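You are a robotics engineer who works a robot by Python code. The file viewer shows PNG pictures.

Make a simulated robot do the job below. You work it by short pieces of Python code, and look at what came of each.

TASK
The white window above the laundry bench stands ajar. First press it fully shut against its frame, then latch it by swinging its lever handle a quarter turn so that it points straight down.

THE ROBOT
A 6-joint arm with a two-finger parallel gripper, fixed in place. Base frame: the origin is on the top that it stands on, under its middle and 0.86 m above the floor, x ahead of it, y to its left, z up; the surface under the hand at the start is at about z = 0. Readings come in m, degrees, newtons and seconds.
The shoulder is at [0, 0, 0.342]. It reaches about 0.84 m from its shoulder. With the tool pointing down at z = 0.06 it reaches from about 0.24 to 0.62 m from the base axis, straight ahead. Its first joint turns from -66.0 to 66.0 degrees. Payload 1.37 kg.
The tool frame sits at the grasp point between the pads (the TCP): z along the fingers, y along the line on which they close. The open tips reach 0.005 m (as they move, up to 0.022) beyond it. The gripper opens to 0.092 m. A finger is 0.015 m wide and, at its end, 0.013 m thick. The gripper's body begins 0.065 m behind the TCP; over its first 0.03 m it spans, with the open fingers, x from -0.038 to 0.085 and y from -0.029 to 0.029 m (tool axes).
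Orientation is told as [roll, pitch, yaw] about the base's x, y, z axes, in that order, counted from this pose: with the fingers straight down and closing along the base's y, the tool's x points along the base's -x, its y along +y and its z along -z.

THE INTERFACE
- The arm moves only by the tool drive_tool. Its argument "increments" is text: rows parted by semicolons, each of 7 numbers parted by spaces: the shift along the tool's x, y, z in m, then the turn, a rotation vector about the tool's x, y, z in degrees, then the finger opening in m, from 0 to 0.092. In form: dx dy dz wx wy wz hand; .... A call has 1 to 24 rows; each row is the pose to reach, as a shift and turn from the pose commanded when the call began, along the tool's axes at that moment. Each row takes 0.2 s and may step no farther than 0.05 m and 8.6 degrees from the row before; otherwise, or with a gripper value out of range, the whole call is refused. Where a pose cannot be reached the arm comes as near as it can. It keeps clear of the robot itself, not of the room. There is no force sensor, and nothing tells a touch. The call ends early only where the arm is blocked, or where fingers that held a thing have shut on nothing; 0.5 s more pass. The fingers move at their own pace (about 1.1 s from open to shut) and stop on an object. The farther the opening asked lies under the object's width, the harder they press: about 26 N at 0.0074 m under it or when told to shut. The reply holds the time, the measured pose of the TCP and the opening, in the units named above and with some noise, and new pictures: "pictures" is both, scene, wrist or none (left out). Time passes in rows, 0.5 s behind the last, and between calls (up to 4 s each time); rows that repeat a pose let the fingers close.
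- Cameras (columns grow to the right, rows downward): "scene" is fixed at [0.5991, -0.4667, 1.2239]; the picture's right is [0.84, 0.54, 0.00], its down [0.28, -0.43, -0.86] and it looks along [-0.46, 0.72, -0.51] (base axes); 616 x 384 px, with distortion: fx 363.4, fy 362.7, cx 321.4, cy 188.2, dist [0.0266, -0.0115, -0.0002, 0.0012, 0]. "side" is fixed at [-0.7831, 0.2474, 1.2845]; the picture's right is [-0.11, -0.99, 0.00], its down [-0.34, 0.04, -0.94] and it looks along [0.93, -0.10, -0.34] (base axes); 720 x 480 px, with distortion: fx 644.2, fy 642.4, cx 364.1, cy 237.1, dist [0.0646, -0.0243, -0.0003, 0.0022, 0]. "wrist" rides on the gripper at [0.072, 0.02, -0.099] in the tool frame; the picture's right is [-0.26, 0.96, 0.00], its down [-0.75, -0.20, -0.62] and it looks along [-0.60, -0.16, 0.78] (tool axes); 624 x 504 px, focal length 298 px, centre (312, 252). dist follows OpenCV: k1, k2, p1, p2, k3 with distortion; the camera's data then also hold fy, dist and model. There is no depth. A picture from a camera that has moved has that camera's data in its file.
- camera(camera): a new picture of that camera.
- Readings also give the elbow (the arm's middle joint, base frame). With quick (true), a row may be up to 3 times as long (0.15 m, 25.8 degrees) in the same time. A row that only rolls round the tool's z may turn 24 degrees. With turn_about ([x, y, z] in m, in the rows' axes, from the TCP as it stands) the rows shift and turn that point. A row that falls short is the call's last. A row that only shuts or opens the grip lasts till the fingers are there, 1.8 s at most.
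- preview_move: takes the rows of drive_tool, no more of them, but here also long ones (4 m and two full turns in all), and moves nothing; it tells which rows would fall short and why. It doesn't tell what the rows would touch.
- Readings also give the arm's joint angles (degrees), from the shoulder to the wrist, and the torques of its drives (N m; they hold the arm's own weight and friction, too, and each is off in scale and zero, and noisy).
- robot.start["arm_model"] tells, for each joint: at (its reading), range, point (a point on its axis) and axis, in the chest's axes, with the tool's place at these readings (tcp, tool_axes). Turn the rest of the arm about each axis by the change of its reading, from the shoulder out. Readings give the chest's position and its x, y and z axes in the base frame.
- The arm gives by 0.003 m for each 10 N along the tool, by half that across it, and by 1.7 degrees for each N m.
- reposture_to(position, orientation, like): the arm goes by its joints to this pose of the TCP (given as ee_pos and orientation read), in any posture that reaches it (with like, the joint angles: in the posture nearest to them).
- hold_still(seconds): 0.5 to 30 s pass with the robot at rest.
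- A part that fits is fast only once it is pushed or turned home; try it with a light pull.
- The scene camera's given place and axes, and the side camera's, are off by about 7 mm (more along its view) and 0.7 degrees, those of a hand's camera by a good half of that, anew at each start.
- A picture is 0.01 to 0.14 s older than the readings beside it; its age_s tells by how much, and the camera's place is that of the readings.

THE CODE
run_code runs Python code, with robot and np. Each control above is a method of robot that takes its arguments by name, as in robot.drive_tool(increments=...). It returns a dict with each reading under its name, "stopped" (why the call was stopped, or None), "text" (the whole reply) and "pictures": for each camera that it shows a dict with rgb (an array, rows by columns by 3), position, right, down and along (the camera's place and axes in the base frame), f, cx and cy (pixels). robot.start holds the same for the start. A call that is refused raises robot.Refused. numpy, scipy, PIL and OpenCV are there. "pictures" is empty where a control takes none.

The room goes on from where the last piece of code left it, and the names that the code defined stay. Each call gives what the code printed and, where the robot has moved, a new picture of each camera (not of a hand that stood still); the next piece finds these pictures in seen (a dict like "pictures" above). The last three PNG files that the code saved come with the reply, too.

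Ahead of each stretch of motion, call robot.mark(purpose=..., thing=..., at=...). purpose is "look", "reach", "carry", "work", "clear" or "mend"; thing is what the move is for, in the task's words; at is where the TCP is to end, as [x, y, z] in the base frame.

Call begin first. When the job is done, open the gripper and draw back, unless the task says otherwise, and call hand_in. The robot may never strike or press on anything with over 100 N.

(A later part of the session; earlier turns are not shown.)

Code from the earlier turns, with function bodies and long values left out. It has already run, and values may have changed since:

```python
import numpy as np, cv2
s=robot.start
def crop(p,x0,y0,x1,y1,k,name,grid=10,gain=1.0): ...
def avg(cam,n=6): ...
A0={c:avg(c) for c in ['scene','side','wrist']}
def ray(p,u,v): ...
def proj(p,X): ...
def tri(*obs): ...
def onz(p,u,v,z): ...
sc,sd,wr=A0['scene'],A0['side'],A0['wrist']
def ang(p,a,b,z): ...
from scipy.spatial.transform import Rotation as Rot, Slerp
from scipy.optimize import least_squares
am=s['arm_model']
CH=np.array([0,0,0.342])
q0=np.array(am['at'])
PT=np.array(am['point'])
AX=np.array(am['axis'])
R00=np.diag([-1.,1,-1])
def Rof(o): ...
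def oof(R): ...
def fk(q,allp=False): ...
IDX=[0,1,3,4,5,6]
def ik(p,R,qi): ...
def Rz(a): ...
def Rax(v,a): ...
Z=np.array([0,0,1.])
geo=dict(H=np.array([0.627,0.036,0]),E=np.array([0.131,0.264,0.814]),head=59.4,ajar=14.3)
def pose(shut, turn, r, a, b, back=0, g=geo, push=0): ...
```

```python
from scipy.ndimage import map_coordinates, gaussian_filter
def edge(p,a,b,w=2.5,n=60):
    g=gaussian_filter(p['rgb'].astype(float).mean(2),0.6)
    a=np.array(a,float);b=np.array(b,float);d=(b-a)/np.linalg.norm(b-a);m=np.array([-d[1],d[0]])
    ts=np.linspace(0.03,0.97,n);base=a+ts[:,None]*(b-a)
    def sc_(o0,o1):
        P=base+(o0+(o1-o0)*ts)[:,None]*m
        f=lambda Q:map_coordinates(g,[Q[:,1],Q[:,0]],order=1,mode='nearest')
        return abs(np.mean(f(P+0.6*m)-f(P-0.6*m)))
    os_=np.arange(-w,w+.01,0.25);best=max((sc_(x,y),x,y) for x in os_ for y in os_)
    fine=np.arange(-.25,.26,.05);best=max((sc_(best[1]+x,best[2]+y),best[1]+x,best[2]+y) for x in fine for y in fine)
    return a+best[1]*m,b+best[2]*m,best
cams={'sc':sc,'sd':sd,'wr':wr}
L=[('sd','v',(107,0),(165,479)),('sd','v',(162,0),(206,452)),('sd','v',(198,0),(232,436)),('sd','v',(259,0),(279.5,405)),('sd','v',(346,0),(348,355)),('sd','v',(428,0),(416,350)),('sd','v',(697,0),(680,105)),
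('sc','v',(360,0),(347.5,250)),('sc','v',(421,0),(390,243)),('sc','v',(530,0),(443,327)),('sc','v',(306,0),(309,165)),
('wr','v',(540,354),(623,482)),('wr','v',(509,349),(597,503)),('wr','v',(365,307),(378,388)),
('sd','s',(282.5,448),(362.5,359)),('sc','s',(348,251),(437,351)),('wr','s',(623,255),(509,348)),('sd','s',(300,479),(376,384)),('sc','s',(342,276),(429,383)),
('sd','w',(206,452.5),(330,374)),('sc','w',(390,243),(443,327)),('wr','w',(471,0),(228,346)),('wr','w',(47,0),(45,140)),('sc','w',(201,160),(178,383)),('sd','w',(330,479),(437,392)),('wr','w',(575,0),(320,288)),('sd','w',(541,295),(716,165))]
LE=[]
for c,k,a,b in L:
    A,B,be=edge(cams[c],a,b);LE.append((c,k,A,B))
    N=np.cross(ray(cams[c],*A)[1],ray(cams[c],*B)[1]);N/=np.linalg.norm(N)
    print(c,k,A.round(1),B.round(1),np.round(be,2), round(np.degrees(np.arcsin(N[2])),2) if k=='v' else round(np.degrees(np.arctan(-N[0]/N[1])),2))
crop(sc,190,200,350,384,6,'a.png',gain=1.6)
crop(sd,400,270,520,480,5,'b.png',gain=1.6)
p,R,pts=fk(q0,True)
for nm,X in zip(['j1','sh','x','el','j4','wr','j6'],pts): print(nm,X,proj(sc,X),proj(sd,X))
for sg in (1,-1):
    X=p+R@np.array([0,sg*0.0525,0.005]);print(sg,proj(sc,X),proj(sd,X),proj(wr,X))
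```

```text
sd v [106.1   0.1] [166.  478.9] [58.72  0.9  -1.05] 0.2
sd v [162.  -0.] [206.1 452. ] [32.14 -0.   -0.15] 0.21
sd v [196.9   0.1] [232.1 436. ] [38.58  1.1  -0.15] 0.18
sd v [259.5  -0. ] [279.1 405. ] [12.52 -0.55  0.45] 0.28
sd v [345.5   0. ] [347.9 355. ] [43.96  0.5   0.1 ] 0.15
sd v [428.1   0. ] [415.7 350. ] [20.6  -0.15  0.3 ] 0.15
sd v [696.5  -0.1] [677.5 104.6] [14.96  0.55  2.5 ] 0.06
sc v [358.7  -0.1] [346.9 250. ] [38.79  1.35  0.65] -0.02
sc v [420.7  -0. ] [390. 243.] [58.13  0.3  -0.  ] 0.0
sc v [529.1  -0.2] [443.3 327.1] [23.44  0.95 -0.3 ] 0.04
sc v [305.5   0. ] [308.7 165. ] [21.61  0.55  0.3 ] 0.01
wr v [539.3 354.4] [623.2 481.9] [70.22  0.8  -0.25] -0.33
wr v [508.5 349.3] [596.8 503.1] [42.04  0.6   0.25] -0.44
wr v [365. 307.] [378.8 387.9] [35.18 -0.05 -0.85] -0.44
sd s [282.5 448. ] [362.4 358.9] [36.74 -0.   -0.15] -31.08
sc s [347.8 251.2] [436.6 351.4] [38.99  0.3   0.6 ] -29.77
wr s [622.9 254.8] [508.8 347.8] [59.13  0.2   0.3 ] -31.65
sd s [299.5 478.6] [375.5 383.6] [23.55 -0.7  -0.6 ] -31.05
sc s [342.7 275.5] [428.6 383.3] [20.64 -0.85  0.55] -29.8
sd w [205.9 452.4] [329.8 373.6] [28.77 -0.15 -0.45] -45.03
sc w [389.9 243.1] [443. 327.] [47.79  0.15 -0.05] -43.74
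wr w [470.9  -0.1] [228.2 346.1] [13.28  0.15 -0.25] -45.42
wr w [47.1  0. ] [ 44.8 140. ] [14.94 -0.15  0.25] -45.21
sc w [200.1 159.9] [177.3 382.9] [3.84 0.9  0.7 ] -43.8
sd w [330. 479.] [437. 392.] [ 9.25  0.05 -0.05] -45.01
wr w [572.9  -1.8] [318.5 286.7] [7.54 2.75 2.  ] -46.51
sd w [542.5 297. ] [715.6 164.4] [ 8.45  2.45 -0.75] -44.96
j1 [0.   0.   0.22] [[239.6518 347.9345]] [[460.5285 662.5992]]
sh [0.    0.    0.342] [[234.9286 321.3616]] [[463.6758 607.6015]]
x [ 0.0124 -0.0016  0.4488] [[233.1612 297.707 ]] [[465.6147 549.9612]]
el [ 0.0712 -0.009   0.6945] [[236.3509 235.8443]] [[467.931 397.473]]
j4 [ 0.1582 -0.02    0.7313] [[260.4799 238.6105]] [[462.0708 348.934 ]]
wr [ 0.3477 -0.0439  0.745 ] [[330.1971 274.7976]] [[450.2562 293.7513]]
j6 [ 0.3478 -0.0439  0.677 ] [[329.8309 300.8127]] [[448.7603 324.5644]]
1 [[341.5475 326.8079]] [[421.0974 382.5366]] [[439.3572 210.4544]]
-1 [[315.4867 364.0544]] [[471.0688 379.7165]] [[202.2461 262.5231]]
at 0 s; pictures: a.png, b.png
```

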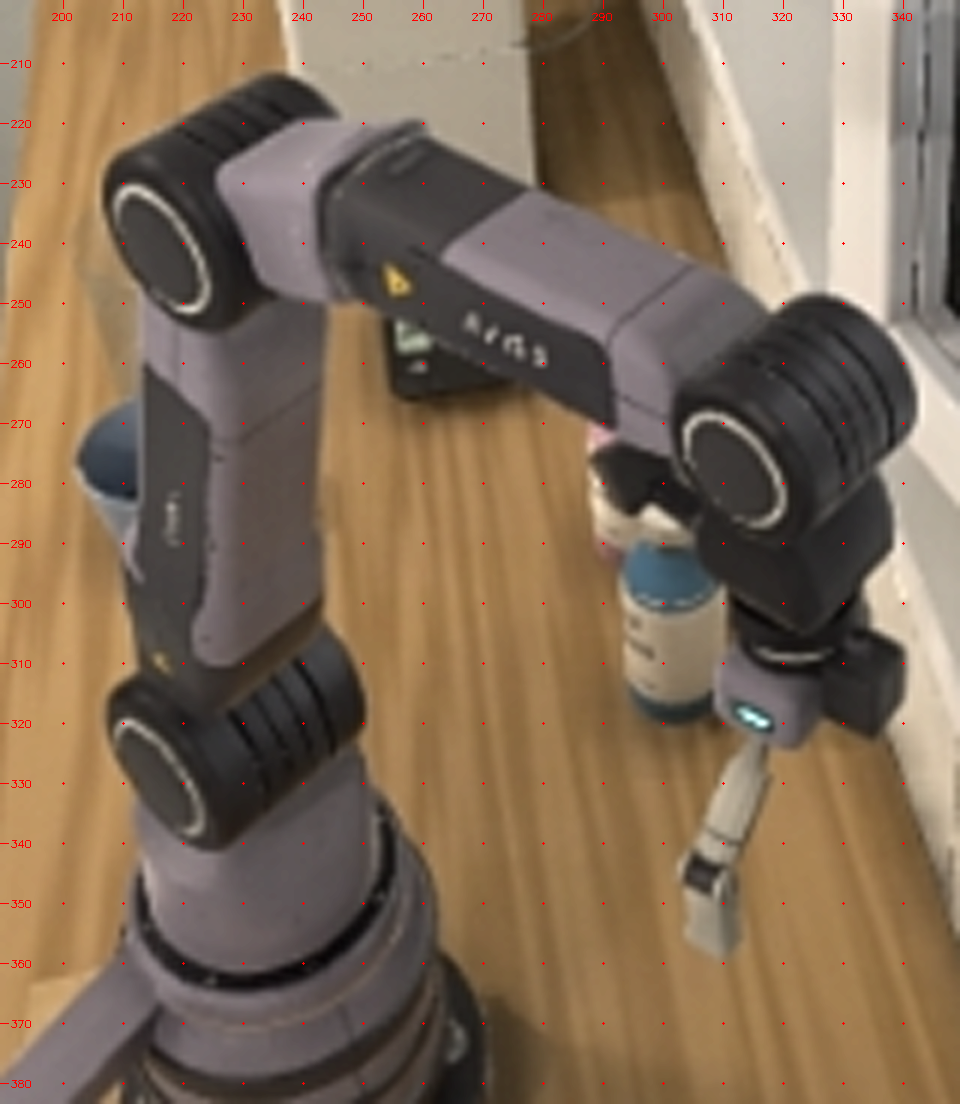

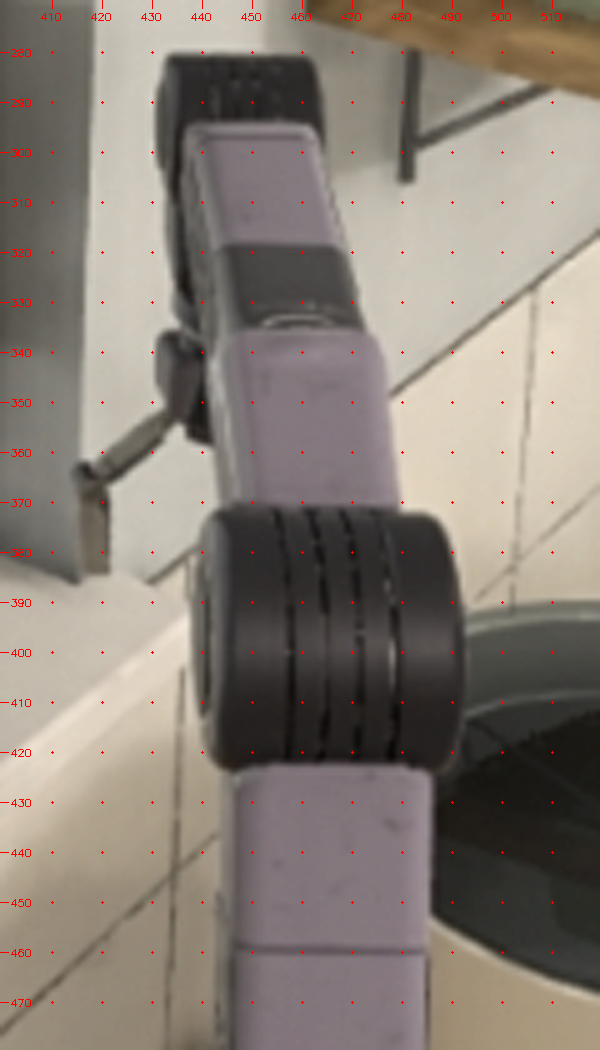

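```python
def adj(p,x):
    q=dict(p);R=Rot.from_rotvec(np.radians(x[3:6])).as_matrix()
    q['position']=np.array(p['position'])+x[:3]
    for k in('right','down','along'): q[k]=R@np.array(p[k])
    return q
p0,R0,pts=fk(q0,True)
known=[('sc',p0+R0@[0,-0.0525,0.005],(308.5,356.5),1.5),('sc',pts[5],(322.3,270),2),('sc',pts[3],(228,233.5),2),('sc',pts[1],(229,321),2),
('sd',p0+R0@[0,0.0525,0.005],(418.5,383.5),1),('sd',pts[5],(447.7,294.5),1),('sd',pts[3],(465.3,397.5),1)]
mt={'tip':[('sc',343.5,174),('sd',323,289.5)],'elbow':[('sc',320.5,154),('sd',289,317.5)],'ptop':[('sc',331.5,140),('sd',268.5,294.5)],'base':[('sc',330.5,153),('sd',271,314)],'keeper':[('sc',384,141),('sd',192.5,294)],
'gask':[('wr',508.5,348.5),('sd',362.5,358.8)],'hinge':[('wr',460,429),('sd',388,329.5)],'rev':[('wr',365,307),('sd',415,386.5)],'revb':[('wr',414,326),('sd',387.5,375)]}
def res(x):
    C={k:adj(cams[k],x[6*i:6*i+6]) for i,k in enumerate(['sc','sd','wr'])}
    r=list(x[0:3]/0.006)+list(x[3:6]/0.6)+list(x[6:9]/0.006)+list(x[9:12]/0.6)+list(x[12:15]/0.003)+list(x[15:18]/0.35)
    for c,k,A,B in LE:
        N=np.cross(ray(C[c],*A)[1],ray(C[c],*B)[1]);N/=np.linalg.norm(N)
        d={'v':Z,'s':Rz(x[18])[:,0],'w':Rz(x[19])[:,0]}[k];r.append(np.degrees(N@d)/0.1)
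    for c,X,uv,sg in known: r+=list((proj(C[c],X)[0]-uv)/sg)
    for k,ob in mt.items():
        X,_=tri(*[(C[c],u,v) for c,u,v in ob])
        for c,u,v in ob: r+=list((proj(C[c],X)[0]-(u,v))/0.8)
    return np.array(r)
sol=least_squares(res,np.r_[np.zeros(18),-31,-45],loss='soft_l1');xb=sol.x;print(xb.reshape(-1)[:18].reshape(3,6),xb[18:],sol.cost)
C={k:adj(cams[k],xb[6*i:6*i+6]) for i,k in enumerate(['sc','sd','wr'])}
PTS={}
for k,ob in mt.items():
    PTS[k],e=tri(*[(C[c],u,v) for c,u,v in ob]);print(k,PTS[k],np.round(e,4))
ns=Rz(xb[18]+90)[:,0];ts=Rz(xb[18])[:,0];nw=Rz(xb[19]+90)[:,0];tw=Rz(xb[19])[:,0]
for k in PTS: d=PTS[k]-PTS['hinge'];print(k,'sash',round(d@ts,4),round(d@ns,4),'wall',round(d@tw,4),round(d@nw,4))
```

```text
[[ 0.0082 -0.0059 -0.0022 -0.0018 -0.0048 -1.3024]
 [-0.0008  0.001  -0.0024 -0.1755 -0.1507 -0.2225]
 [-0.0009 -0.0006 -0.0013 -0.4416  0.0597  0.3239]] [-31.1076 -45.0554] 16.226194116874584
tip [0.2575 0.2044 0.8076] [0.0005 0.0005]
elbow [0.1551 0.2652 0.8089] [0.0011 0.0011]
ptop [0.1713 0.2957 0.8423] [0.0005 0.0005]
base [0.1711 0.2928 0.8066] [0.0013 0.0013]
keeper [0.2639 0.431  0.8086] [0.0011 0.0011]
gask [0.5821 0.0988 0.4717] [0.0004 0.0004]
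hinge [0.6154 0.0322 0.5296] [0.0002 0.0002]
rev [ 0.6042 -0.0375  0.3701] [0.0002 0.0002]
revb [0.6554 0.0255 0.3762] [0.0003 0.0003]
tip sash -0.3954 -0.0375 wall -0.3747 -0.1317
elbow sash -0.5144 -0.0384 wall -0.49 -0.1613
ptop sash -0.5164 -0.0038 wall -0.5002 -0.1282
base sash -0.515 -0.0064 wall -0.4983 -0.1304
keeper sash -0.507 0.1598 wall -0.5306 0.0329
gask sash -0.0629 0.0397 wall -0.0706 0.0234
hinge sash 0.0 0.0 wall 0.0 0.0
rev sash 0.0265 -0.0655 wall 0.0415 -0.0572
revb sash 0.0377 0.0149 wall 0.033 0.0236
at 0 s; pictures: none, as the robot has not moved
```

```python
geo.update(H=np.array([0.6154,0.0322,0]),E=np.array([0.155,0.265,0.808]),head=58.9,ajar=13.95)
for (r,a,b) in [(0.075,12,10),(0.075,14,8)]:
    print(r,a,b)
    q=np.array([-45,-20,0,60,0,50,-90.])
    for sh,T,bk in [(0,0,0.06),(0,0,0),(7,0,0)]+[(14.2,T,0) for T in range(0,91,15)]:
        p,R=pose(sh,T,r,a,b,bk);q,e=ik(p,R,q);print(sh,T,p,R[:,2],q.round(1),round(e,4))
def rows_from(pc,Rc,poses,ops):
    out=[]
    for (p,R),o in zip(poses,ops):
        d=Rc.T@(p-pc);w=np.degrees(Rot.from_matrix(Rc.T@R).as_rotvec())
        out.append(' '.join(f'{v:.5f}' for v in np.r_[d,w,o]))
    return '; '.join(out)
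def prof(n,ramp=0.25):
    t=(np.arange(n)+0.5)/n;v=np.minimum(1,np.minimum(t,1-t)/ramp);return np.cumsum(v)/v.sum()
pc=np.array(s['ee_pos']);Rc=Rof(s['orientation'])
pg,Rg=pose(0,0,0.075,13,9,0.06)
qg,_=ik(pg,Rg,[-30,-20,0,60,0,50,-90.])
print('rot',np.degrees(Rot.from_matrix(Rc.T@Rg).magnitude()))
HP=np.array([[0,0.06,0.01],[0,-0.06,0.01],[0.085,0.03,-0.065],[0.085,-0.03,-0.065],[-0.038,0.03,-0.065],[-0.038,-0.03,-0.065],[0.1,0.05,-0.1]])
for mode in ('cart','joint'):
    q=q0.copy();pp,RR=pc,Rc;print(mode)
    for u in prof(24,0.2):
        if mode=='cart':
            p=pc+(pg-pc)*u;R=Rc@Rot.from_rotvec(Rot.from_matrix(Rc.T@Rg).as_rotvec()*u).as_matrix();q,e=ik(p,R,q)
        else:
            q=q0+(qg-q0)*u;p,R=fk(q)
        cl=((geo['E']-(p+HP@R.T))@ns).min()
        print(round(u,2),p,q.round(0),'clear',round(cl,3),'step',round(np.linalg.norm(p-pp),3),round(np.degrees(Rot.from_matrix(RR.T@R).magnitude()),1));pp,RR=p,R
```

```text
0.075 12 10
0 0 [0.1804 0.1822 0.8203] [ 0.6463  0.7351 -0.2048] [ -35.7  -28.4    0.    83.    17.    48.9 -106.2] 0.0
0 0 [0.2192 0.2263 0.808 ] [ 0.6463  0.7351 -0.2048] [ -41.7  -22.1    0.    83.4   10.4   41.1 -101.4] 0.0
7 0 [0.2458 0.2731 0.808 ] [ 0.731   0.6509 -0.2048] [-54.7 -14.4   0.   78.4 -20.1  39.9 -73.8] 0.0
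14.2 0 [0.2789 0.3175 0.808 ] [ 0.8068  0.5541 -0.2048] [-59.7  -4.8   0.   70.  -36.8  44.2 -58.3] 0.0
14.2 15 [0.2771 0.3193 0.7886] [ 0.7654  0.596  -0.2427] [-57.7  -6.2   0.   74.2 -30.1  41.  -48.3] 0.0
14.2 30 [0.2719 0.3247 0.7705] [ 0.7185  0.6434 -0.2641] [-56.4  -7.5   0.   78.5 -23.7  37.2 -38.2] 0.0
14.2 45 [0.2635 0.3331 0.755 ] [ 0.6692  0.6932 -0.2676] [-56.1  -8.6   0.   82.8 -18.1  32.8 -27.8] 0.0
14.2 60 [0.2526 0.3442 0.743 ] [ 0.621   0.7419 -0.2528] [-56.6  -9.4   0.   86.7 -13.5  28.1 -16.7] 0.0
14.2 75 [0.2398 0.357  0.7356] [ 0.5772  0.7862 -0.2207] [-58.   -9.8   0.   90.  -10.7  23.   -4.2] 0.0
14.2 90 [0.2262 0.3708 0.733 ] [ 0.5407  0.8231 -0.1736] [-60.1  -9.9   0.   92.6 -11.1  17.7  11.2] 0.0
0.075 14 8
0 0 [0.1823 0.1812 0.8224] [ 0.6155  0.7509 -0.2396] [ -29.5  -26.9    0.    80.    25.5   54.5 -112.8] 0.0
0 0 [0.2192 0.2263 0.808 ] [ 0.6155  0.7509 -0.2396] [ -38.9  -21.1    0.    81.1   16.2   45.3 -106.4] 0.0
7 0 [0.2458 0.2731 0.808 ] [ 0.7024  0.6703 -0.2396] [-52.5 -13.7   0.   76.3 -12.9  42.2 -80.2] 0.0
14.2 0 [0.2789 0.3175 0.808 ] [ 0.7809  0.5769 -0.2396] [-58.2  -4.3   0.   67.9 -30.3  45.5 -64.3] 0.0
14.2 15 [0.2771 0.3193 0.7886] [ 0.7339  0.6244 -0.2674] [-55.8  -6.    0.   72.9 -22.7  41.5 -55. ] 0.0
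14.2 30 [0.2719 0.3247 0.7705] [ 0.6835  0.6753 -0.2771] [-54.3  -7.5   0.   78.  -15.5  36.9 -45.8] 0.0
14.2 45 [0.2635 0.3331 0.755 ] [ 0.633   0.7263 -0.2678] [-53.8  -8.8   0.   83.   -9.   31.7 -36.5] 0.0
14.2 60 [0.2526 0.3442 0.743 ] [ 0.586   0.7739 -0.2403] [-54.4  -9.7   0.   87.5  -3.4  26.1 -26.6] 0.0
14.2 75 [0.2398 0.357  0.7356] [ 0.5455  0.8147 -0.1964] [-56.  -10.2   0.   91.4   0.4  20.2 -15.3] 0.0
14.2 90 [0.2262 0.3708 0.733 ] [ 0.5145  0.8461 -0.1392] [-58.6 -10.4   0.   94.3   0.6  14.   -0.6] 0.0
rot 150.1730680964995
cart
0.01 [ 0.3468 -0.043   0.5524] [ 7.  6.  0. 80. -0. 94. -8.] clear 0.114 step 0.002 0.8
0.02 [ 0.3441 -0.0393  0.5568] [ 6.  5.  0. 80. -0. 93. -9.] clear 0.113 step 0.006 2.4
0.05 [ 0.3396 -0.0332  0.5641] [  5.   3.   0.  81.  -1.  91. -11.] clear 0.112 step 0.011 4.1
0.09 [ 0.3333 -0.0246  0.5744] [  3.   0.   0.  83.  -2.  89. -13.] clear 0.11 step 0.015 5.7
0.14 [ 0.3251 -0.0136  0.5876] [  1.  -3.   0.  84.  -3.  86. -17.] clear 0.107 step 0.019 7.3
0.19 [ 0.3165 -0.0018  0.6016] [ -2.  -7.   0.  86.  -4.  83. -20.] clear 0.104 step 0.02 7.8
0.24 [0.3078 0.0099 0.6157] [ -5. -10.   0.  87.  -5.  81. -23.] clear 0.102 step 0.02 7.8
0.29 [0.2992 0.0217 0.6298] [ -8. -13.   0.  88.  -6.  78. -27.] clear 0.101 step 0.02 7.8
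0.34 [0.2905 0.0335 0.6439] [-11. -16.   0.  89.  -6.  75. -30.] clear 0.101 step 0.02 7.8
0.4 [0.2818 0.0452 0.658 ] [-14. -19.   0.  90.  -7.  72. -34.] clear 0.102 step 0.02 7.8
0.45 [0.2732 0.057  0.672 ] [-17. -21.   0.  90.  -8.  70. -37.] clear 0.101 step 0.02 7.8
0.5 [0.2645 0.0687 0.6861] [-20. -23.   0.  91.  -8.  67. -41.] clear 0.099 step 0.02 7.8
0.55 [0.2559 0.0805 0.7002] [-23. -25.   0.  91.  -9.  64. -45.] clear 0.098 step 0.02 7.8
0.6 [0.2472 0.0923 0.7143] [-26. -27.   0.  91.  -9.  62. -49.] clear 0.093 step 0.02 7.8
0.66 [0.2385 0.104  0.7284] [-29. -28.   0.  91.  -8.  59. -54.] clear 0.083 step 0.02 7.8
0.71 [0.2299 0.1158 0.7424] [-31. -29.   0.  90.  -7.  57. -60.] clear 0.074 step 0.02 7.8
0.76 [0.2212 0.1275 0.7565] [-33. -29.   0.  89.  -5.  55. -66.] clear 0.065 step 0.02 7.8
0.81 [0.2126 0.1393 0.7706] [-34. -30.   0.  88.  -1.  53. -74.] clear 0.057 step 0.02 7.8
0.86 [0.2039 0.151  0.7847] [-34. -30.   0.  87.   4.  51. -83.] clear 0.05 step 0.02 7.8
0.91 [0.1958 0.1621 0.7979] [-34. -29.   0.  85.  10.  51. -92.] clear 0.044 step 0.019 7.3
0.95 [0.1895 0.1706 0.8081] [ -33.  -29.    0.   84.   15.   51. -100.] clear 0.04 step 0.015 5.7
0.98 [0.185  0.1768 0.8155] [ -33.  -28.    0.   83.   19.   51. -106.] clear 0.037 step 0.011 4.1
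0.99 [0.1823 0.1804 0.8199] [ -33.  -28.    0.   82.   21.   51. -109.] clear 0.035 step 0.006 2.4
1.0 [0.1814 0.1817 0.8213] [ -32.  -28.    0.   82.   22.   52. -110.] clear 0.035 step 0.002 0.8
joint
0.01 [ 0.3482 -0.0423  0.5521] [ 7.  6.  0. 79.  0. 94. -8.] clear 0.112 step 0.002 0.8
0.02 [ 0.3489 -0.0372  0.5554] [ 6.  6.  0. 79.  0. 93. -9.] clear 0.109 step 0.006 2.7
0.05 [ 0.35   -0.0287  0.561 ] [  5.   5.   0.  79.   1.  92. -12.] clear 0.103 step 0.01 4.4
0.09 [ 0.351  -0.0168  0.5691] [  4.   4.   0.  79.   2.  90. -16.] clear 0.096 step 0.014 6.2
0.14 [ 0.3513 -0.0013  0.5799] [  2.   2.   0.  80.   3.  88. -21.] clear 0.087 step 0.019 7.9
0.19 [0.3506 0.0151 0.592 ] [ -0.   0.   0.  80.   4.  86. -26.] clear 0.078 step 0.02 8.4
0.24 [0.3486 0.0314 0.6046] [ -2.  -2.   0.  80.   5.  84. -32.] clear 0.07 step 0.021 8.4
0.29 [0.3453 0.0475 0.6177] [ -4.  -3.   0.  80.   6.  82. -37.] clear 0.064 step 0.021 8.4
0.34 [0.3407 0.0632 0.6313] [ -6.  -5.   0.  80.   7.  79. -43.] clear 0.06 step 0.021 8.3
0.4 [0.3349 0.0784 0.6453] [ -8.  -7.   0.  80.   9.  77. -48.] clear 0.057 step 0.021 8.3
0.45 [0.3277 0.0931 0.6596] [-11.  -9.   0.  80.  10.  75. -53.] clear 0.053 step 0.022 8.2
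0.5 [0.3192 0.1071 0.6743] [-13. -11.   0.  80.  11.  73. -59.] clear 0.04 step 0.022 8.1
0.55 [0.3095 0.1202 0.6892] [-15. -12.   0.  81.  12.  71. -64.] clear 0.028 step 0.022 8.1
0.6 [0.2985 0.1324 0.7044] [-17. -14.   0.  81.  13.  68. -69.] clear 0.019 step 0.022 8.0
0.66 [0.2863 0.1434 0.7198] [-19. -16.   0.  81.  14.  66. -75.] clear 0.012 step 0.023 7.9
0.71 [0.2729 0.1533 0.7353] [-21. -18.   0.  81.  15.  64. -80.] clear 0.008 step 0.023 7.8
0.76 [0.2585 0.1619 0.7508] [-23. -19.   0.  81.  16.  62. -85.] clear 0.007 step 0.023 7.7
0.81 [0.2431 0.1691 0.7664] [-25. -21.   0.  81.  18.  60. -91.] clear 0.008 step 0.023 7.6
0.86 [0.2269 0.1747 0.7818] [-27. -23.   0.  81.  19.  57. -96.] clear 0.012 step 0.023 7.5
0.91 [0.211  0.1785 0.7962] [ -29.  -25.    0.   81.   20.   55. -101.] clear 0.018 step 0.022 6.9
0.95 [0.1982 0.1805 0.8073] [ -30.  -26.    0.   81.   21.   54. -105.] clear 0.024 step 0.017 5.3
0.98 [0.1889 0.1813 0.8151] [ -32.  -27.    0.   81.   21.   53. -108.] clear 0.03 step 0.012 3.8
0.99 [0.1832 0.1816 0.8198] [ -32.  -27.    0.   82.   22.   52. -109.] clear 0.033 step 0.007 2.2
1.0 [0.1814 0.1817 0.8213] [ -32.  -28.    0.   82.   22.   52. -110.] clear 0.035 step 0.002 0.7
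at 0 s; pictures: none, as the robot has not moved
```

```python
LOG=[]
def go(poses,ops,pictures='none'):
    global pc,Rc
    if np.isscalar(ops): ops=[ops]*len(poses)
    r=robot.drive_tool(increments=rows_from(pc,Rc,poses,ops),pictures=pictures)
    pc,Rc=poses[-1];LOG.append(r);print(r['text']);print('stopped',r['stopped'],'cmd',pc,oof(Rc));return r
def line(p1,R1,n,ramp=0.25):
    w=Rot.from_matrix(Rc.T@R1).as_rotvec()
    return [(pc+(p1-pc)*u,Rc@Rot.from_rotvec(w*u).as_matrix()) for u in prof(n,ramp)]
ps=line(pg,Rg,24,0.2);ops=[0.092]*10+list(np.linspace(0.088,0.056,9))+[0.056]*5
pv=robot.preview_move(increments=rows_from(pc,Rc,ps,ops));print(pv['text'])
```

```text
every row is in reach
at 0 s; pictures: scene, wrist, side
```

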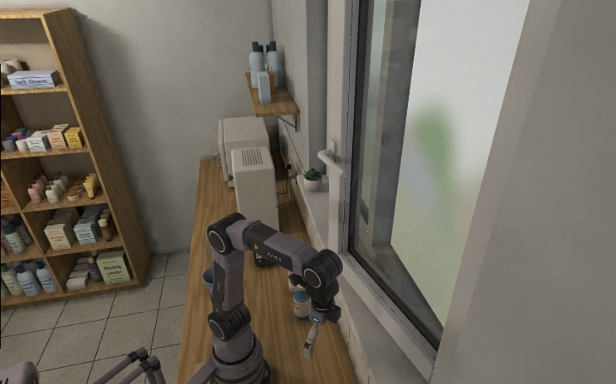

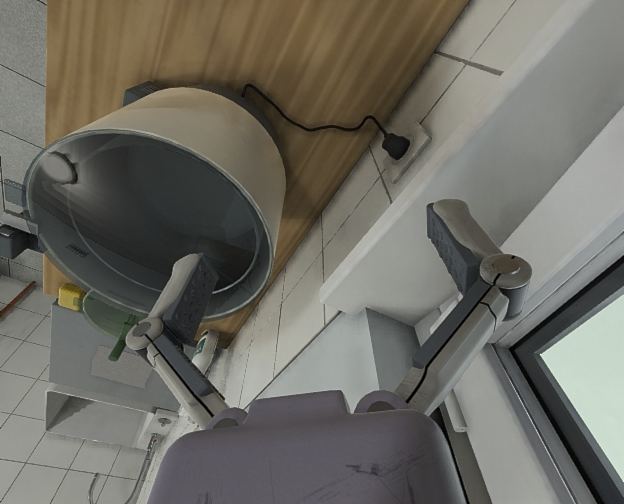

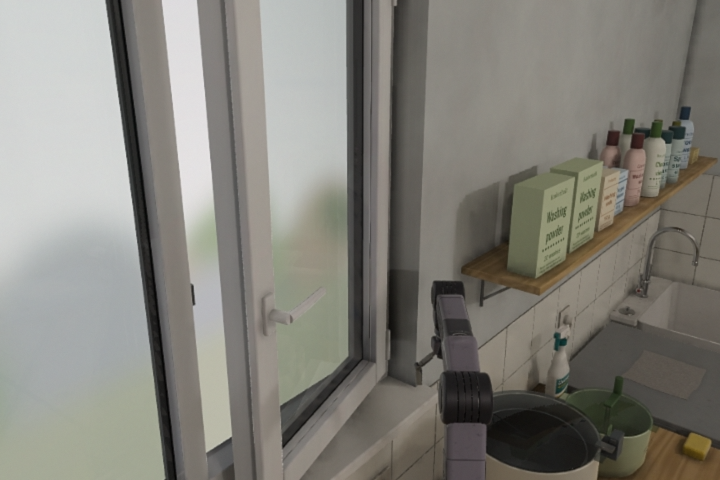

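```python
robot.mark(purpose='reach',thing='lever handle of the window',at=[round(float(v),3) for v in pose(0,0,0.075,13,9)[0]])
r=go(ps,ops)
```

```text
clock: 5.1
ee_pos: [0.1834, 0.1813, 0.8222]
orientation: [-77.0, 1.9, 140.1]
opening: 0.0555
joint angles: [-32.5, -27.3, 0.0, 80.9, 21.3, 52.0, -109.5]
joint torques: [-0.03, 1.3, -1.21, -4.17, 0.33, -0.6, -0.09]
elbow: [-0.1124, -0.0719, 0.6712]
joints allow a turn about the tool's z of: [280.0, -60.0]
chest position: [-0.0002, 0.0011, 0.3417]
chest axes: [[1.0, 0.0, 0.0], [0.0, 1.0, 0.0], [0.0, 0.0, 1.0]]
stopped None cmd [0.1814 0.1817 0.8213] [-77.1547   2.0167 140.127 ]
at 5 s; pictures: scene, wrist, side
```

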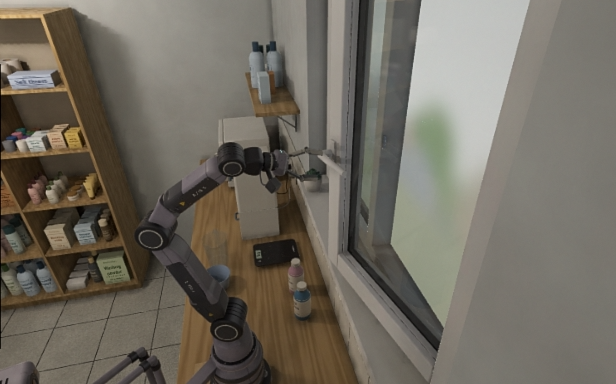

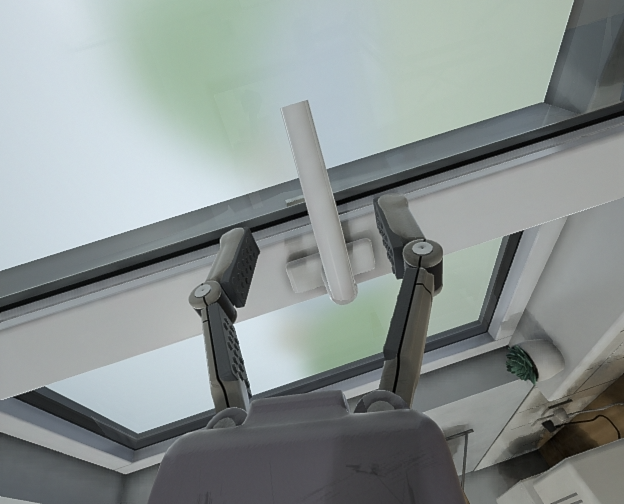

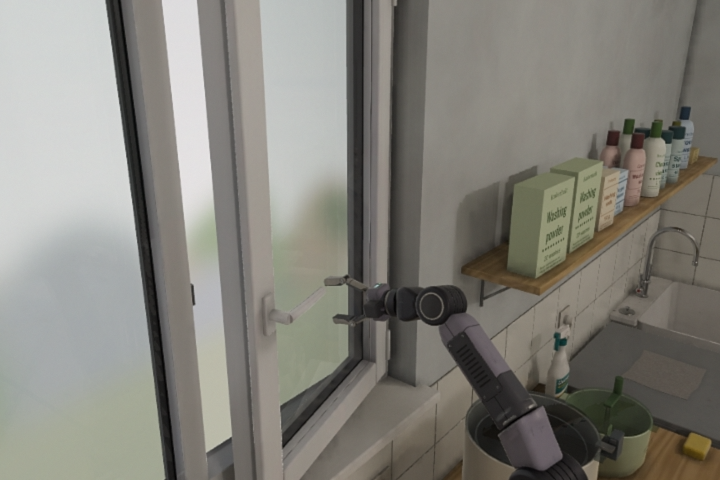

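```python
A1={c:avg(c) for c in ['scene','side','wrist']}
rr=robot.camera(camera='wrist');print(rr['text'])
w1=A1['wrist'];print(w1['position'],w1['right'],w1['down'],w1['along'])
for k in ['tip','elbow','base','ptop','keeper']: print(k,proj(w1,PTS[k]))
crop(w1,250,85,400,320,5,'a.png',gain=1.1)
crop(A1['scene'],210,130,360,200,8,'b.png',gain=1.4)
crop(A1['side'],255,260,475,345,6,'c.png',gain=1.3)
p1=np.array(r['ee_pos']);R1=Rof(r['orientation'])
for sg in(1,-1):
    X=p1+R1@[0,sg*0.034,0.016];print(sg,proj(C['sc'],X),proj(C['sd'],X),proj(w1,X))
```

```text
taken
[0.1726 0.0587 0.8273] [-0.3153 -0.0192 -0.9489] [-0.9478  0.0587  0.3137] [ 0.0497  0.9981 -0.0367]
tip [[290.4396  97.6055]]
elbow [[339.5364 285.1056]]
base [[331.848  262.9936]]
ptop [[288.8912 277.0089]]
keeper [[297.6341 196.3132]]
1 [[315.4881 177.8243]] [[336.072  318.0152]] [[385.0014 202.6835]]
-1 [[321.084  152.1534]] [[327.3433 280.3622]] [[240.8728 235.7391]]
at 5 s; pictures: a.png, b.png, c.png
```

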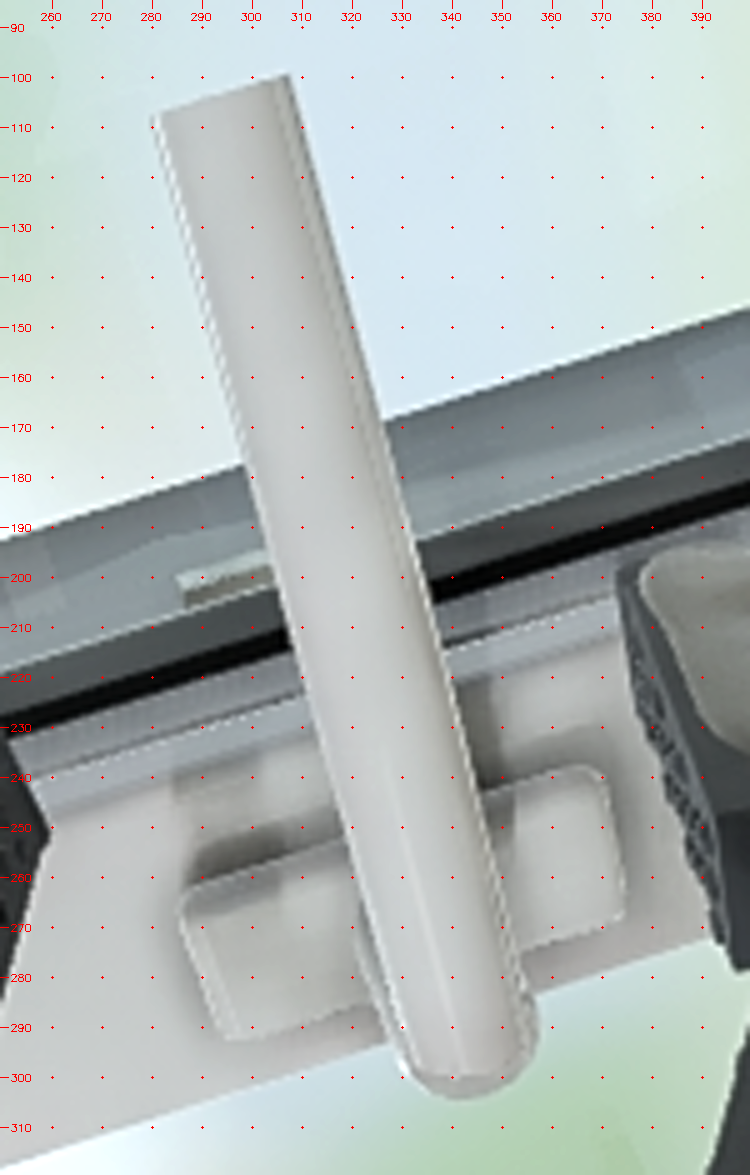

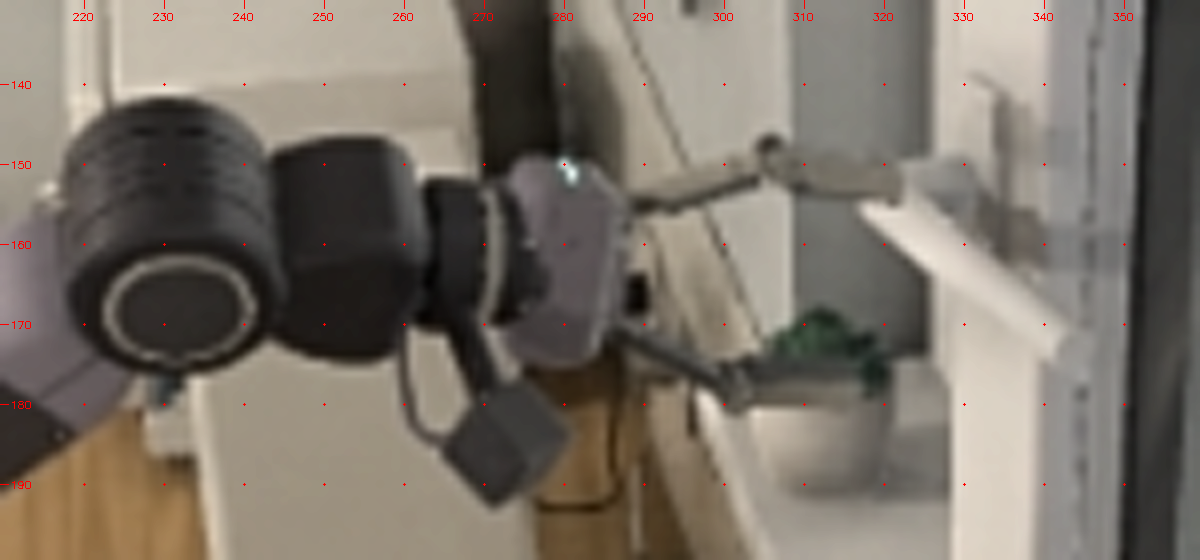

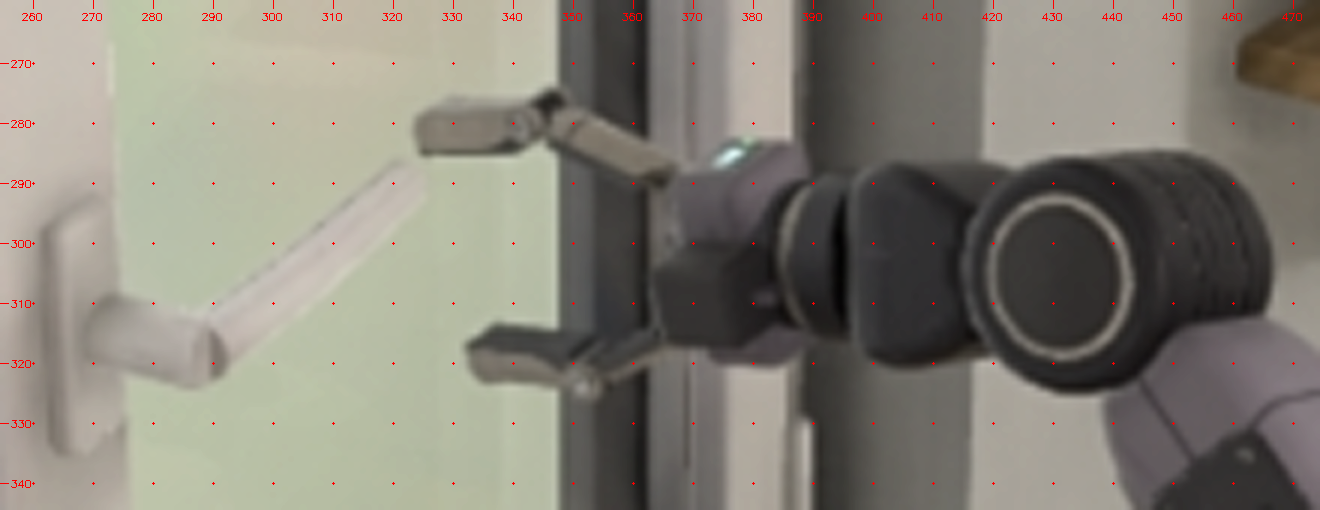

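```python
def adjw(p,x):
    B=np.stack([p['right'],p['down'],p['along']],1);return adj(p,np.r_[B@x[:3],B@x[3:6]])
def mkC(x): return {'sc':adj(sc,x[:6]),'sd':adj(sd,x[6:12]),'wr':adjw(wr,x[12:18]),'w1':adjw(w1,x[12:18])}
cams['w1']=w1
LE2=[l for i,l in enumerate(LE) if i not in(6,25,26)]
for k,a,b in [('v',(0,271),(297,178)),('v',(327,168),(544,101)),('v',(0,401),(200,339)),('v',(445,255),(623,197)),('s',(544,101),(574,0))]:
    A,B,be=edge(w1,a,b,w=3.5);print(A,B,np.round(be,2));LE2.append(('w1',k,A,B))
mt2={k:list(v) for k,v in mt.items()}
mt2['tip'].append(('w1',293.7,103));mt2['elbow'].append(('w1',341,289));mt2['base'].append(('w1',333,267));mt2['ptop'].append(('w1',290,280));mt2['keeper'].append(('w1',299,197))
def res2(x):
    C=mkC(x)
    r=list(x[0:3]/0.006)+list(x[3:6]/0.6)+list(x[6:9]/0.006)+list(x[9:12]/0.6)+list(x[12:15]/0.003)+list(x[15:18]/0.35)
    for c,k,A,B in LE2:
        N=np.cross(ray(C[c],*A)[1],ray(C[c],*B)[1]);N/=np.linalg.norm(N)
        d={'v':Z,'s':Rz(x[18])[:,0],'w':Rz(x[19])[:,0]}[k];r.append(np.degrees(N@d)/0.12)
    zt=x[20];r.append((zt-0.017)/0.003)
    kn=known+[('sc',p1+R1@[0,-0.034,zt],(322.3,152.5),1),('sc',p1+R1@[0,0.034,zt],(317,177.5),1),('sd',p1+R1@[0,-0.034,zt],(325,280.5),1),('sd',p1+R1@[0,0.034,zt],(334,318),1),
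      ('wr',p0+R0@[x[21],x[22]+0.0461,x[23]],(505,266),1),('wr',p0+R0@[x[21],-x[22]-0.0461,x[23]],(141,328),1),
      ('w1',p1+R1@[x[21],x[22]+0.0278,x[24]],(422.5,247),2),('w1',p1+R1@[x[21],-x[22]-0.0278,x[24]],(203,291),2)]
    r.append((x[21]-0.0095)/0.0015)
    for c,X,uv,sg in kn: r+=list((proj(C[c],X)[0]-uv)/sg)
    for k,ob in mt2.items():
        X,_=tri(*[(C[c],u,v) for c,u,v in ob])
        for c,u,v in ob: r+=list((proj(C[c],X)[0]-(u,v))/(2.5 if c=='w1' else 0.8))
    return np.array(r)
sol=least_squares(res2,np.r_[xb[:12],np.zeros(6),-31,-45,0.017,0.009,0.01,-0.03,-0.02],loss='soft_l1');x2=sol.x
print(x2[:18].reshape(3,6),x2[18:],sol.cost);C=mkC(x2)
for k,ob in mt2.items():
    PTS[k],e=tri(*[(C[c],u,v) for c,u,v in ob]);print(k,PTS[k],np.round(e,4))
ns=Rz(x2[18]+90)[:,0];ts=Rz(x2[18])[:,0];nw=Rz(x2[19]+90)[:,0];tw=Rz(x2[19])[:,0]
for k in PTS: d=PTS[k]-PTS['hinge'];print(k,'sash',round(d@ts,4),round(d@ns,4),'wall',round(d@tw,4),round(d@nw,4))
print('cam in tool now',R1.T@(w1['position']-p1),'start',R0.T@(wr['position']-p0), fk(r['joint angles'])[0])
```

```text
[ -0.1494 270.5228] [296.9402 177.8091] [76.69 -0.5  -0.2 ]
[327.1328 168.43  ] [543.9262 100.7611] [67.68  0.45 -0.25]
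[ -0.2221 400.2836] [199.7039 338.0448] [17.22 -0.75 -1.  ]
[445.1394 255.4279] [623.031  197.0951] [22.88  0.45  0.1 ]
[543.329  100.8007] [573.7124  -0.0854] [75.88 -0.7  -0.3 ]
[[ 0.0081 -0.0056 -0.0026 -0.0091 -0.0057 -1.2724]
 [ 0.0004 -0.0006 -0.0027 -0.1761 -0.1205 -0.1561]
 [ 0.     -0.0025 -0.0001 -0.0953 -0.1099 -0.5281]] [-31.0934 -45.0122   0.0195   0.0099   0.0102  -0.0361  -0.0253] 100.8130738500708
tip [0.2569 0.2043 0.8073] [0.0004 0.0006 0.0003]
elbow [0.1547 0.2647 0.8085] [0.0012 0.0009 0.0004]
ptop [0.1708 0.2953 0.8419] [0.0004 0.0006 0.0002]
base [0.1704 0.2924 0.8064] [0.0012 0.0014 0.0003]
keeper [0.2639 0.4304 0.8082] [0.0013 0.0011 0.0005]
gask [0.5791 0.0992 0.473 ] [0.0003 0.0003]
hinge [0.6123 0.033  0.5305] [0.0005 0.0005]
rev [ 0.6    -0.0362  0.3728] [0.0001 0.0001]
revb [0.6514 0.0264 0.3784] [0.0004 0.0004]
tip sash -0.3928 -0.0369 wall -0.3724 -0.1303
elbow sash -0.5115 -0.0379 wall -0.4874 -0.1598
ptop sash -0.5135 -0.0034 wall -0.4976 -0.1268
base sash -0.5123 -0.0061 wall -0.4958 -0.1291
keeper sash -0.5035 0.1604 wall -0.5273 0.0345
gask sash -0.0626 0.0395 wall -0.0702 0.0233
hinge sash 0.0 0.0 wall 0.0 0.0
rev sash 0.0252 -0.0657 wall 0.0403 -0.0577
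revb sash 0.0369 0.0145 wall 0.0323 0.023
cam in tool now [ 0.0705  0.02   -0.099 ] start [ 0.0727  0.0193 -0.0985] [0.1826 0.1822 0.8225]
at 5 s; pictures: none, as the robot has not moved
```

```python
geo.update(H=np.array([0.613,0.033,0]),E=np.array([0.1548,0.2647,0.8075]),head=58.9,ajar=13.92)
GR,GA,GB=0.08,12,9
pgr,Rgr=pose(0,0,GR,GA,GB,0.001)
robot.mark(purpose='reach',thing='lever handle of the window',at=[round(float(v),3) for v in pgr])
ps=line(pgr,Rgr,6,0.35)
r=go(ps+[ps[-1]],[0.056,0.056,0.052,0.048,0.044,0.040,0.0])
```

```text
clock: 7.5
ee_pos: [0.2246, 0.2248, 0.8083]
orientation: [-78.2, 2.0, 140.0]
opening: 0.0158
joint angles: [-38.0, -21.6, 0.0, 83.0, 17.3, 42.1, -107.4]
joint torques: [-0.46, -0.07, -1.24, -4.27, 0.18, -0.36, -0.01]
elbow: [-0.0811, -0.064, 0.6883]
joints allow a turn about the tool's z of: [280.0, -60.0]
chest position: [-0.0002, 0.0011, 0.3417]
chest axes: [[1.0, 0.0, 0.0], [0.0, 1.0, 0.0], [0.0, 0.0, 1.0]]
stopped None cmd [0.2227 0.2226 0.8077] [-78.1435   1.8638 140.0936]
at 8 s; pictures: scene, wrist, side
```

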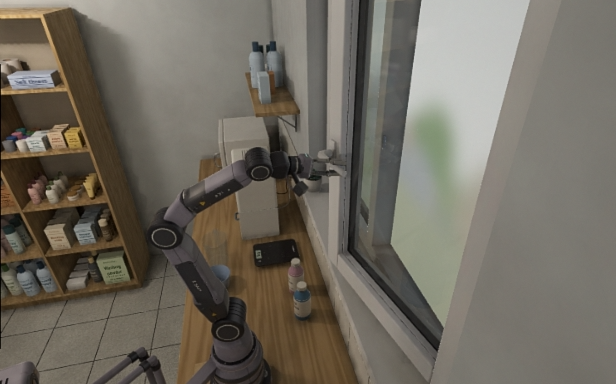

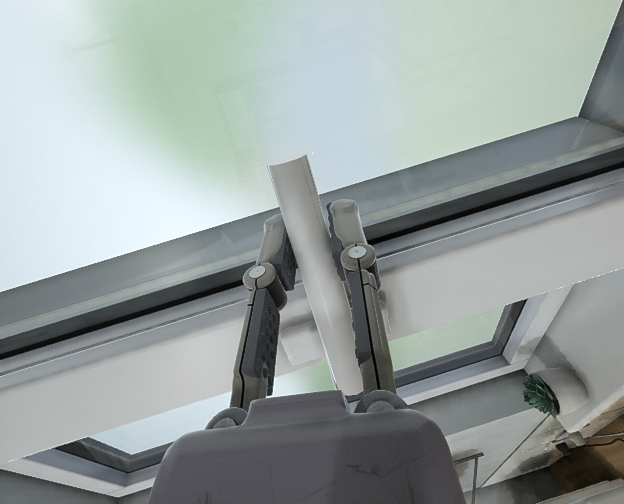

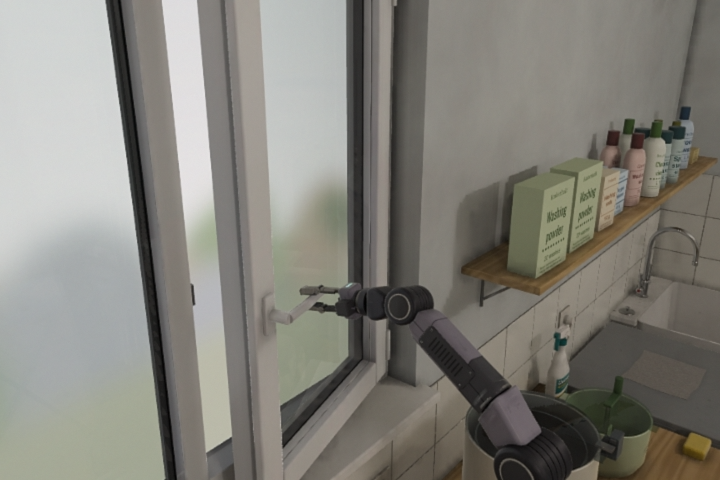

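```python
A2={c:avg(c,4) for c in ['scene','side','wrist']}
robot.mark(purpose='work',thing='window sash, pressed shut against its frame',at=[round(float(v),3) for v in pose(14.3,0,GR,GA,GB,0.001)[0]])
ps=[pose(12.8*u,0,GR,GA,GB,0.001) for u in prof(14,0.3)]
r=go(ps,0.0)
A3={c:avg(c,4) for c in ['scene','side','wrist']}
crop(A3['side'],140,230,320,480,4,'a.png',gain=1.3,grid=20)
```

```text
clock: 10.5
ee_pos: [0.2736, 0.3054, 0.808]
orientation: [-78.2, 2.0, 127.1]
opening: 0.0158
joint angles: [-57.4, -7.3, 0.0, 72.3, -31.0, 41.9, -63.6]
joint torques: [-0.33, -3.49, -1.3, -4.55, -0.31, -0.78, -0.01]
elbow: [-0.0072, -0.013, 0.7015]
joints allow a turn about the tool's z of: [230.0, -110.0]
chest position: [-0.0002, 0.0011, 0.3417]
chest axes: [[1.0, 0.0, 0.0], [0.0, 1.0, 0.0], [0.0, 0.0, 1.0]]
stopped None cmd [0.2744 0.3044 0.8077] [-78.1435   1.8638 127.2936]
at 11 s; pictures: scene, wrist, side, a.png
```

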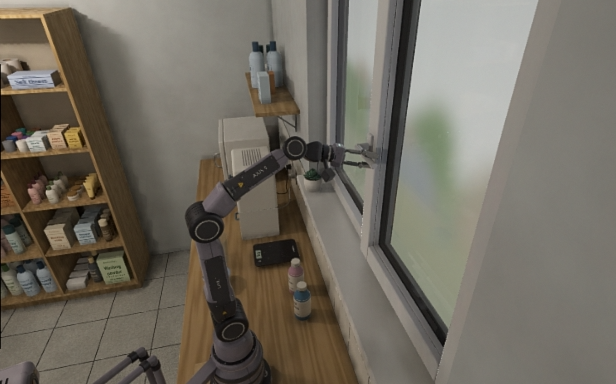

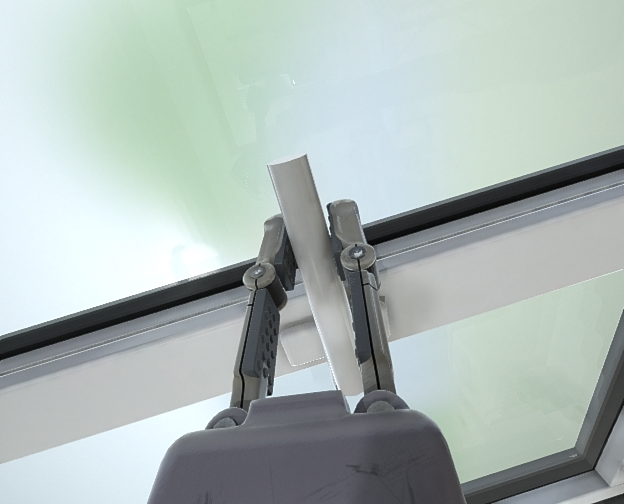

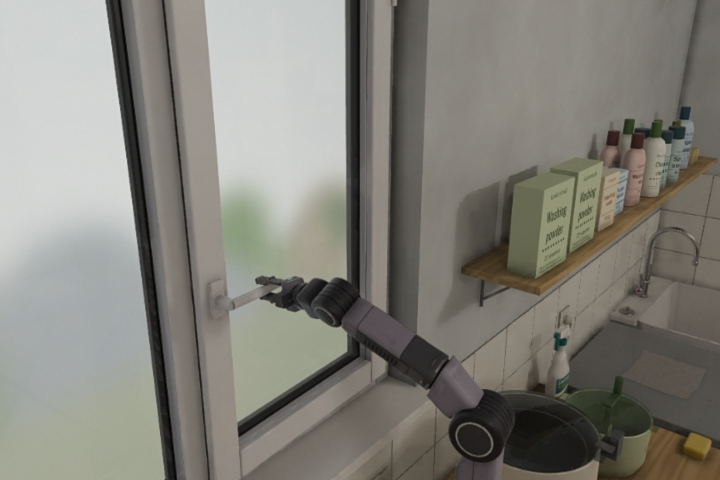

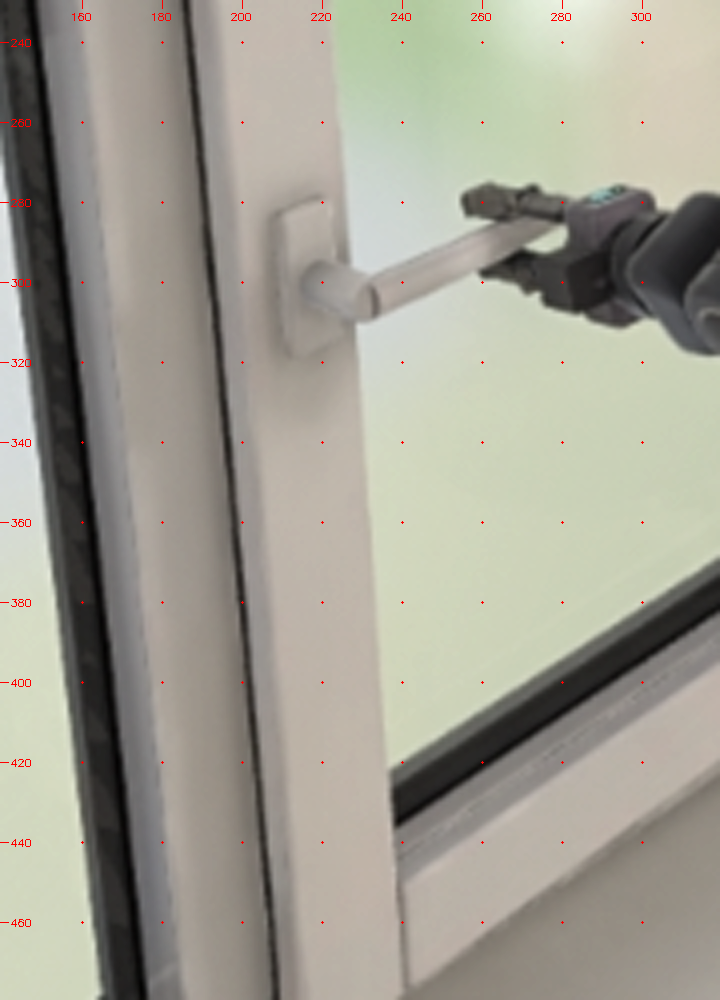

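```python
def sashang(A):
    p=A['side'];out=[]
    a,b,be=edge(p,(204.3,10),(223.5,250),w=5)
    for uv in ((a+b)/2,np.array([269.3,202.5])):
        o,d=ray(C['sd'],*uv);o=o[:2]-geo['H'][:2];d=d[:2]/np.linalg.norm(d[:2]);bb=o@d;t=-bb-np.sqrt(bb*bb-o@o+0.487**2);X=o+t*d;out.append(np.degrees(np.arctan2(X[1],X[0])))
    print('stile edge',a,b,'swung',round(out[1]-out[0],3))
    for c,cn,a,b in [('side','sd',(239,436),(358,357)),('scene','sc',(379,245),(439,343))]:
        a,b,be=edge(A[c],a,b,w=3);N=np.cross(ray(C[cn],*a)[1],ray(C[cn],*b)[1]);print(c,np.round(be,2),'dir',round(np.degrees(np.arctan(-N[0]/N[1])),2))
    g=p['rgb'].astype(float).mean(2);ys=np.arange(60,270)
    print('profile',np.array([map_coordinates(g,[ys,186.3+(ys-240)*0.0905+dx],order=1).mean() for dx in np.arange(-6,12,1.0)]).round(0))
sashang(A3)
def jac(q):
    p,R=fk(q);J=[]
    for i in IDX:
        qq=np.array(q,float);qq[i]+=0.01;J.append((fk(qq)[0]-p)/np.radians(0.01))
    return np.array(J)
print(jac(r['joint angles'])@nw)
rb=r
```

```text
stile edge [204.9479   9.9482] [223.8987 249.9681] swung 12.395
side [38.65  0.2  -0.2 ] dir -43.6
scene [38.57  0.35 -1.  ] dir -43.58
profile [105. 101.  97.  92.  79.  56.  43.  67. 100. 111. 113. 115. 118. 125.
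 133. 140. 145. 146.]
[ 0.0219  0.4555  0.1045  0.0036 -0.0475 -0.    ]
at 11 s; pictures: none, as the robot has not moved
```

```python
SH=12.8
def press(to,n=4):
    global SH,r
    ps=[pose(SH+(to-SH)*u,0,GR,GA,GB,0.001) for u in prof(n,0.3)];r=go(ps,0.0);SH=to
    print('dtau',np.array(r['joint torques'])-rb['joint torques'],'short',(pc-r['ee_pos'])@nw)
press(14.7)
A4={c:avg(c,4) for c in ['scene','side','wrist']}
sashang(A4)
crop(A4['side'],140,230,320,480,4,'a.png',gain=1.3,grid=20)
```

```text
clock: 11.5
ee_pos: [0.2813, 0.3144, 0.8087]
orientation: [-78.2, 1.9, 125.7]
opening: 0.0158
joint angles: [-58.3, -5.1, 0.0, 70.2, -34.2, 43.1, -60.7]
joint torques: [0.31, -0.84, -1.3, -5.63, -0.82, -1.36, 0.05]
elbow: [0.0019, -0.0051, 0.7015]
joints allow a turn about the tool's z of: [230.0, -110.0]
chest position: [-0.0002, 0.0011, 0.3417]
chest axes: [[1.0, 0.0, 0.0001], [0.0, 1.0, 0.0001], [-0.0001, -0.0001, 1.0]]
stopped None cmd [0.2836 0.3155 0.8077] [-78.1435   1.8638 125.3936]
dtau [ 0.64  2.65  0.   -1.08 -0.51 -0.58  0.06] short 0.0023610405614672082
stile edge [199.4156  10.3908] [219.114  250.3509] swung 13.923
side [36.19 -3.25 -1.2 ] dir -44.55
scene [37.93 -3.1  -2.15] dir -45.06
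profile [ 90.  90.  95. 101. 106. 109. 114. 121. 130. 138. 143. 145. 146. 146.
 146. 146. 146. 146.]
at 12 s; pictures: scene, wrist, side, a.png
```

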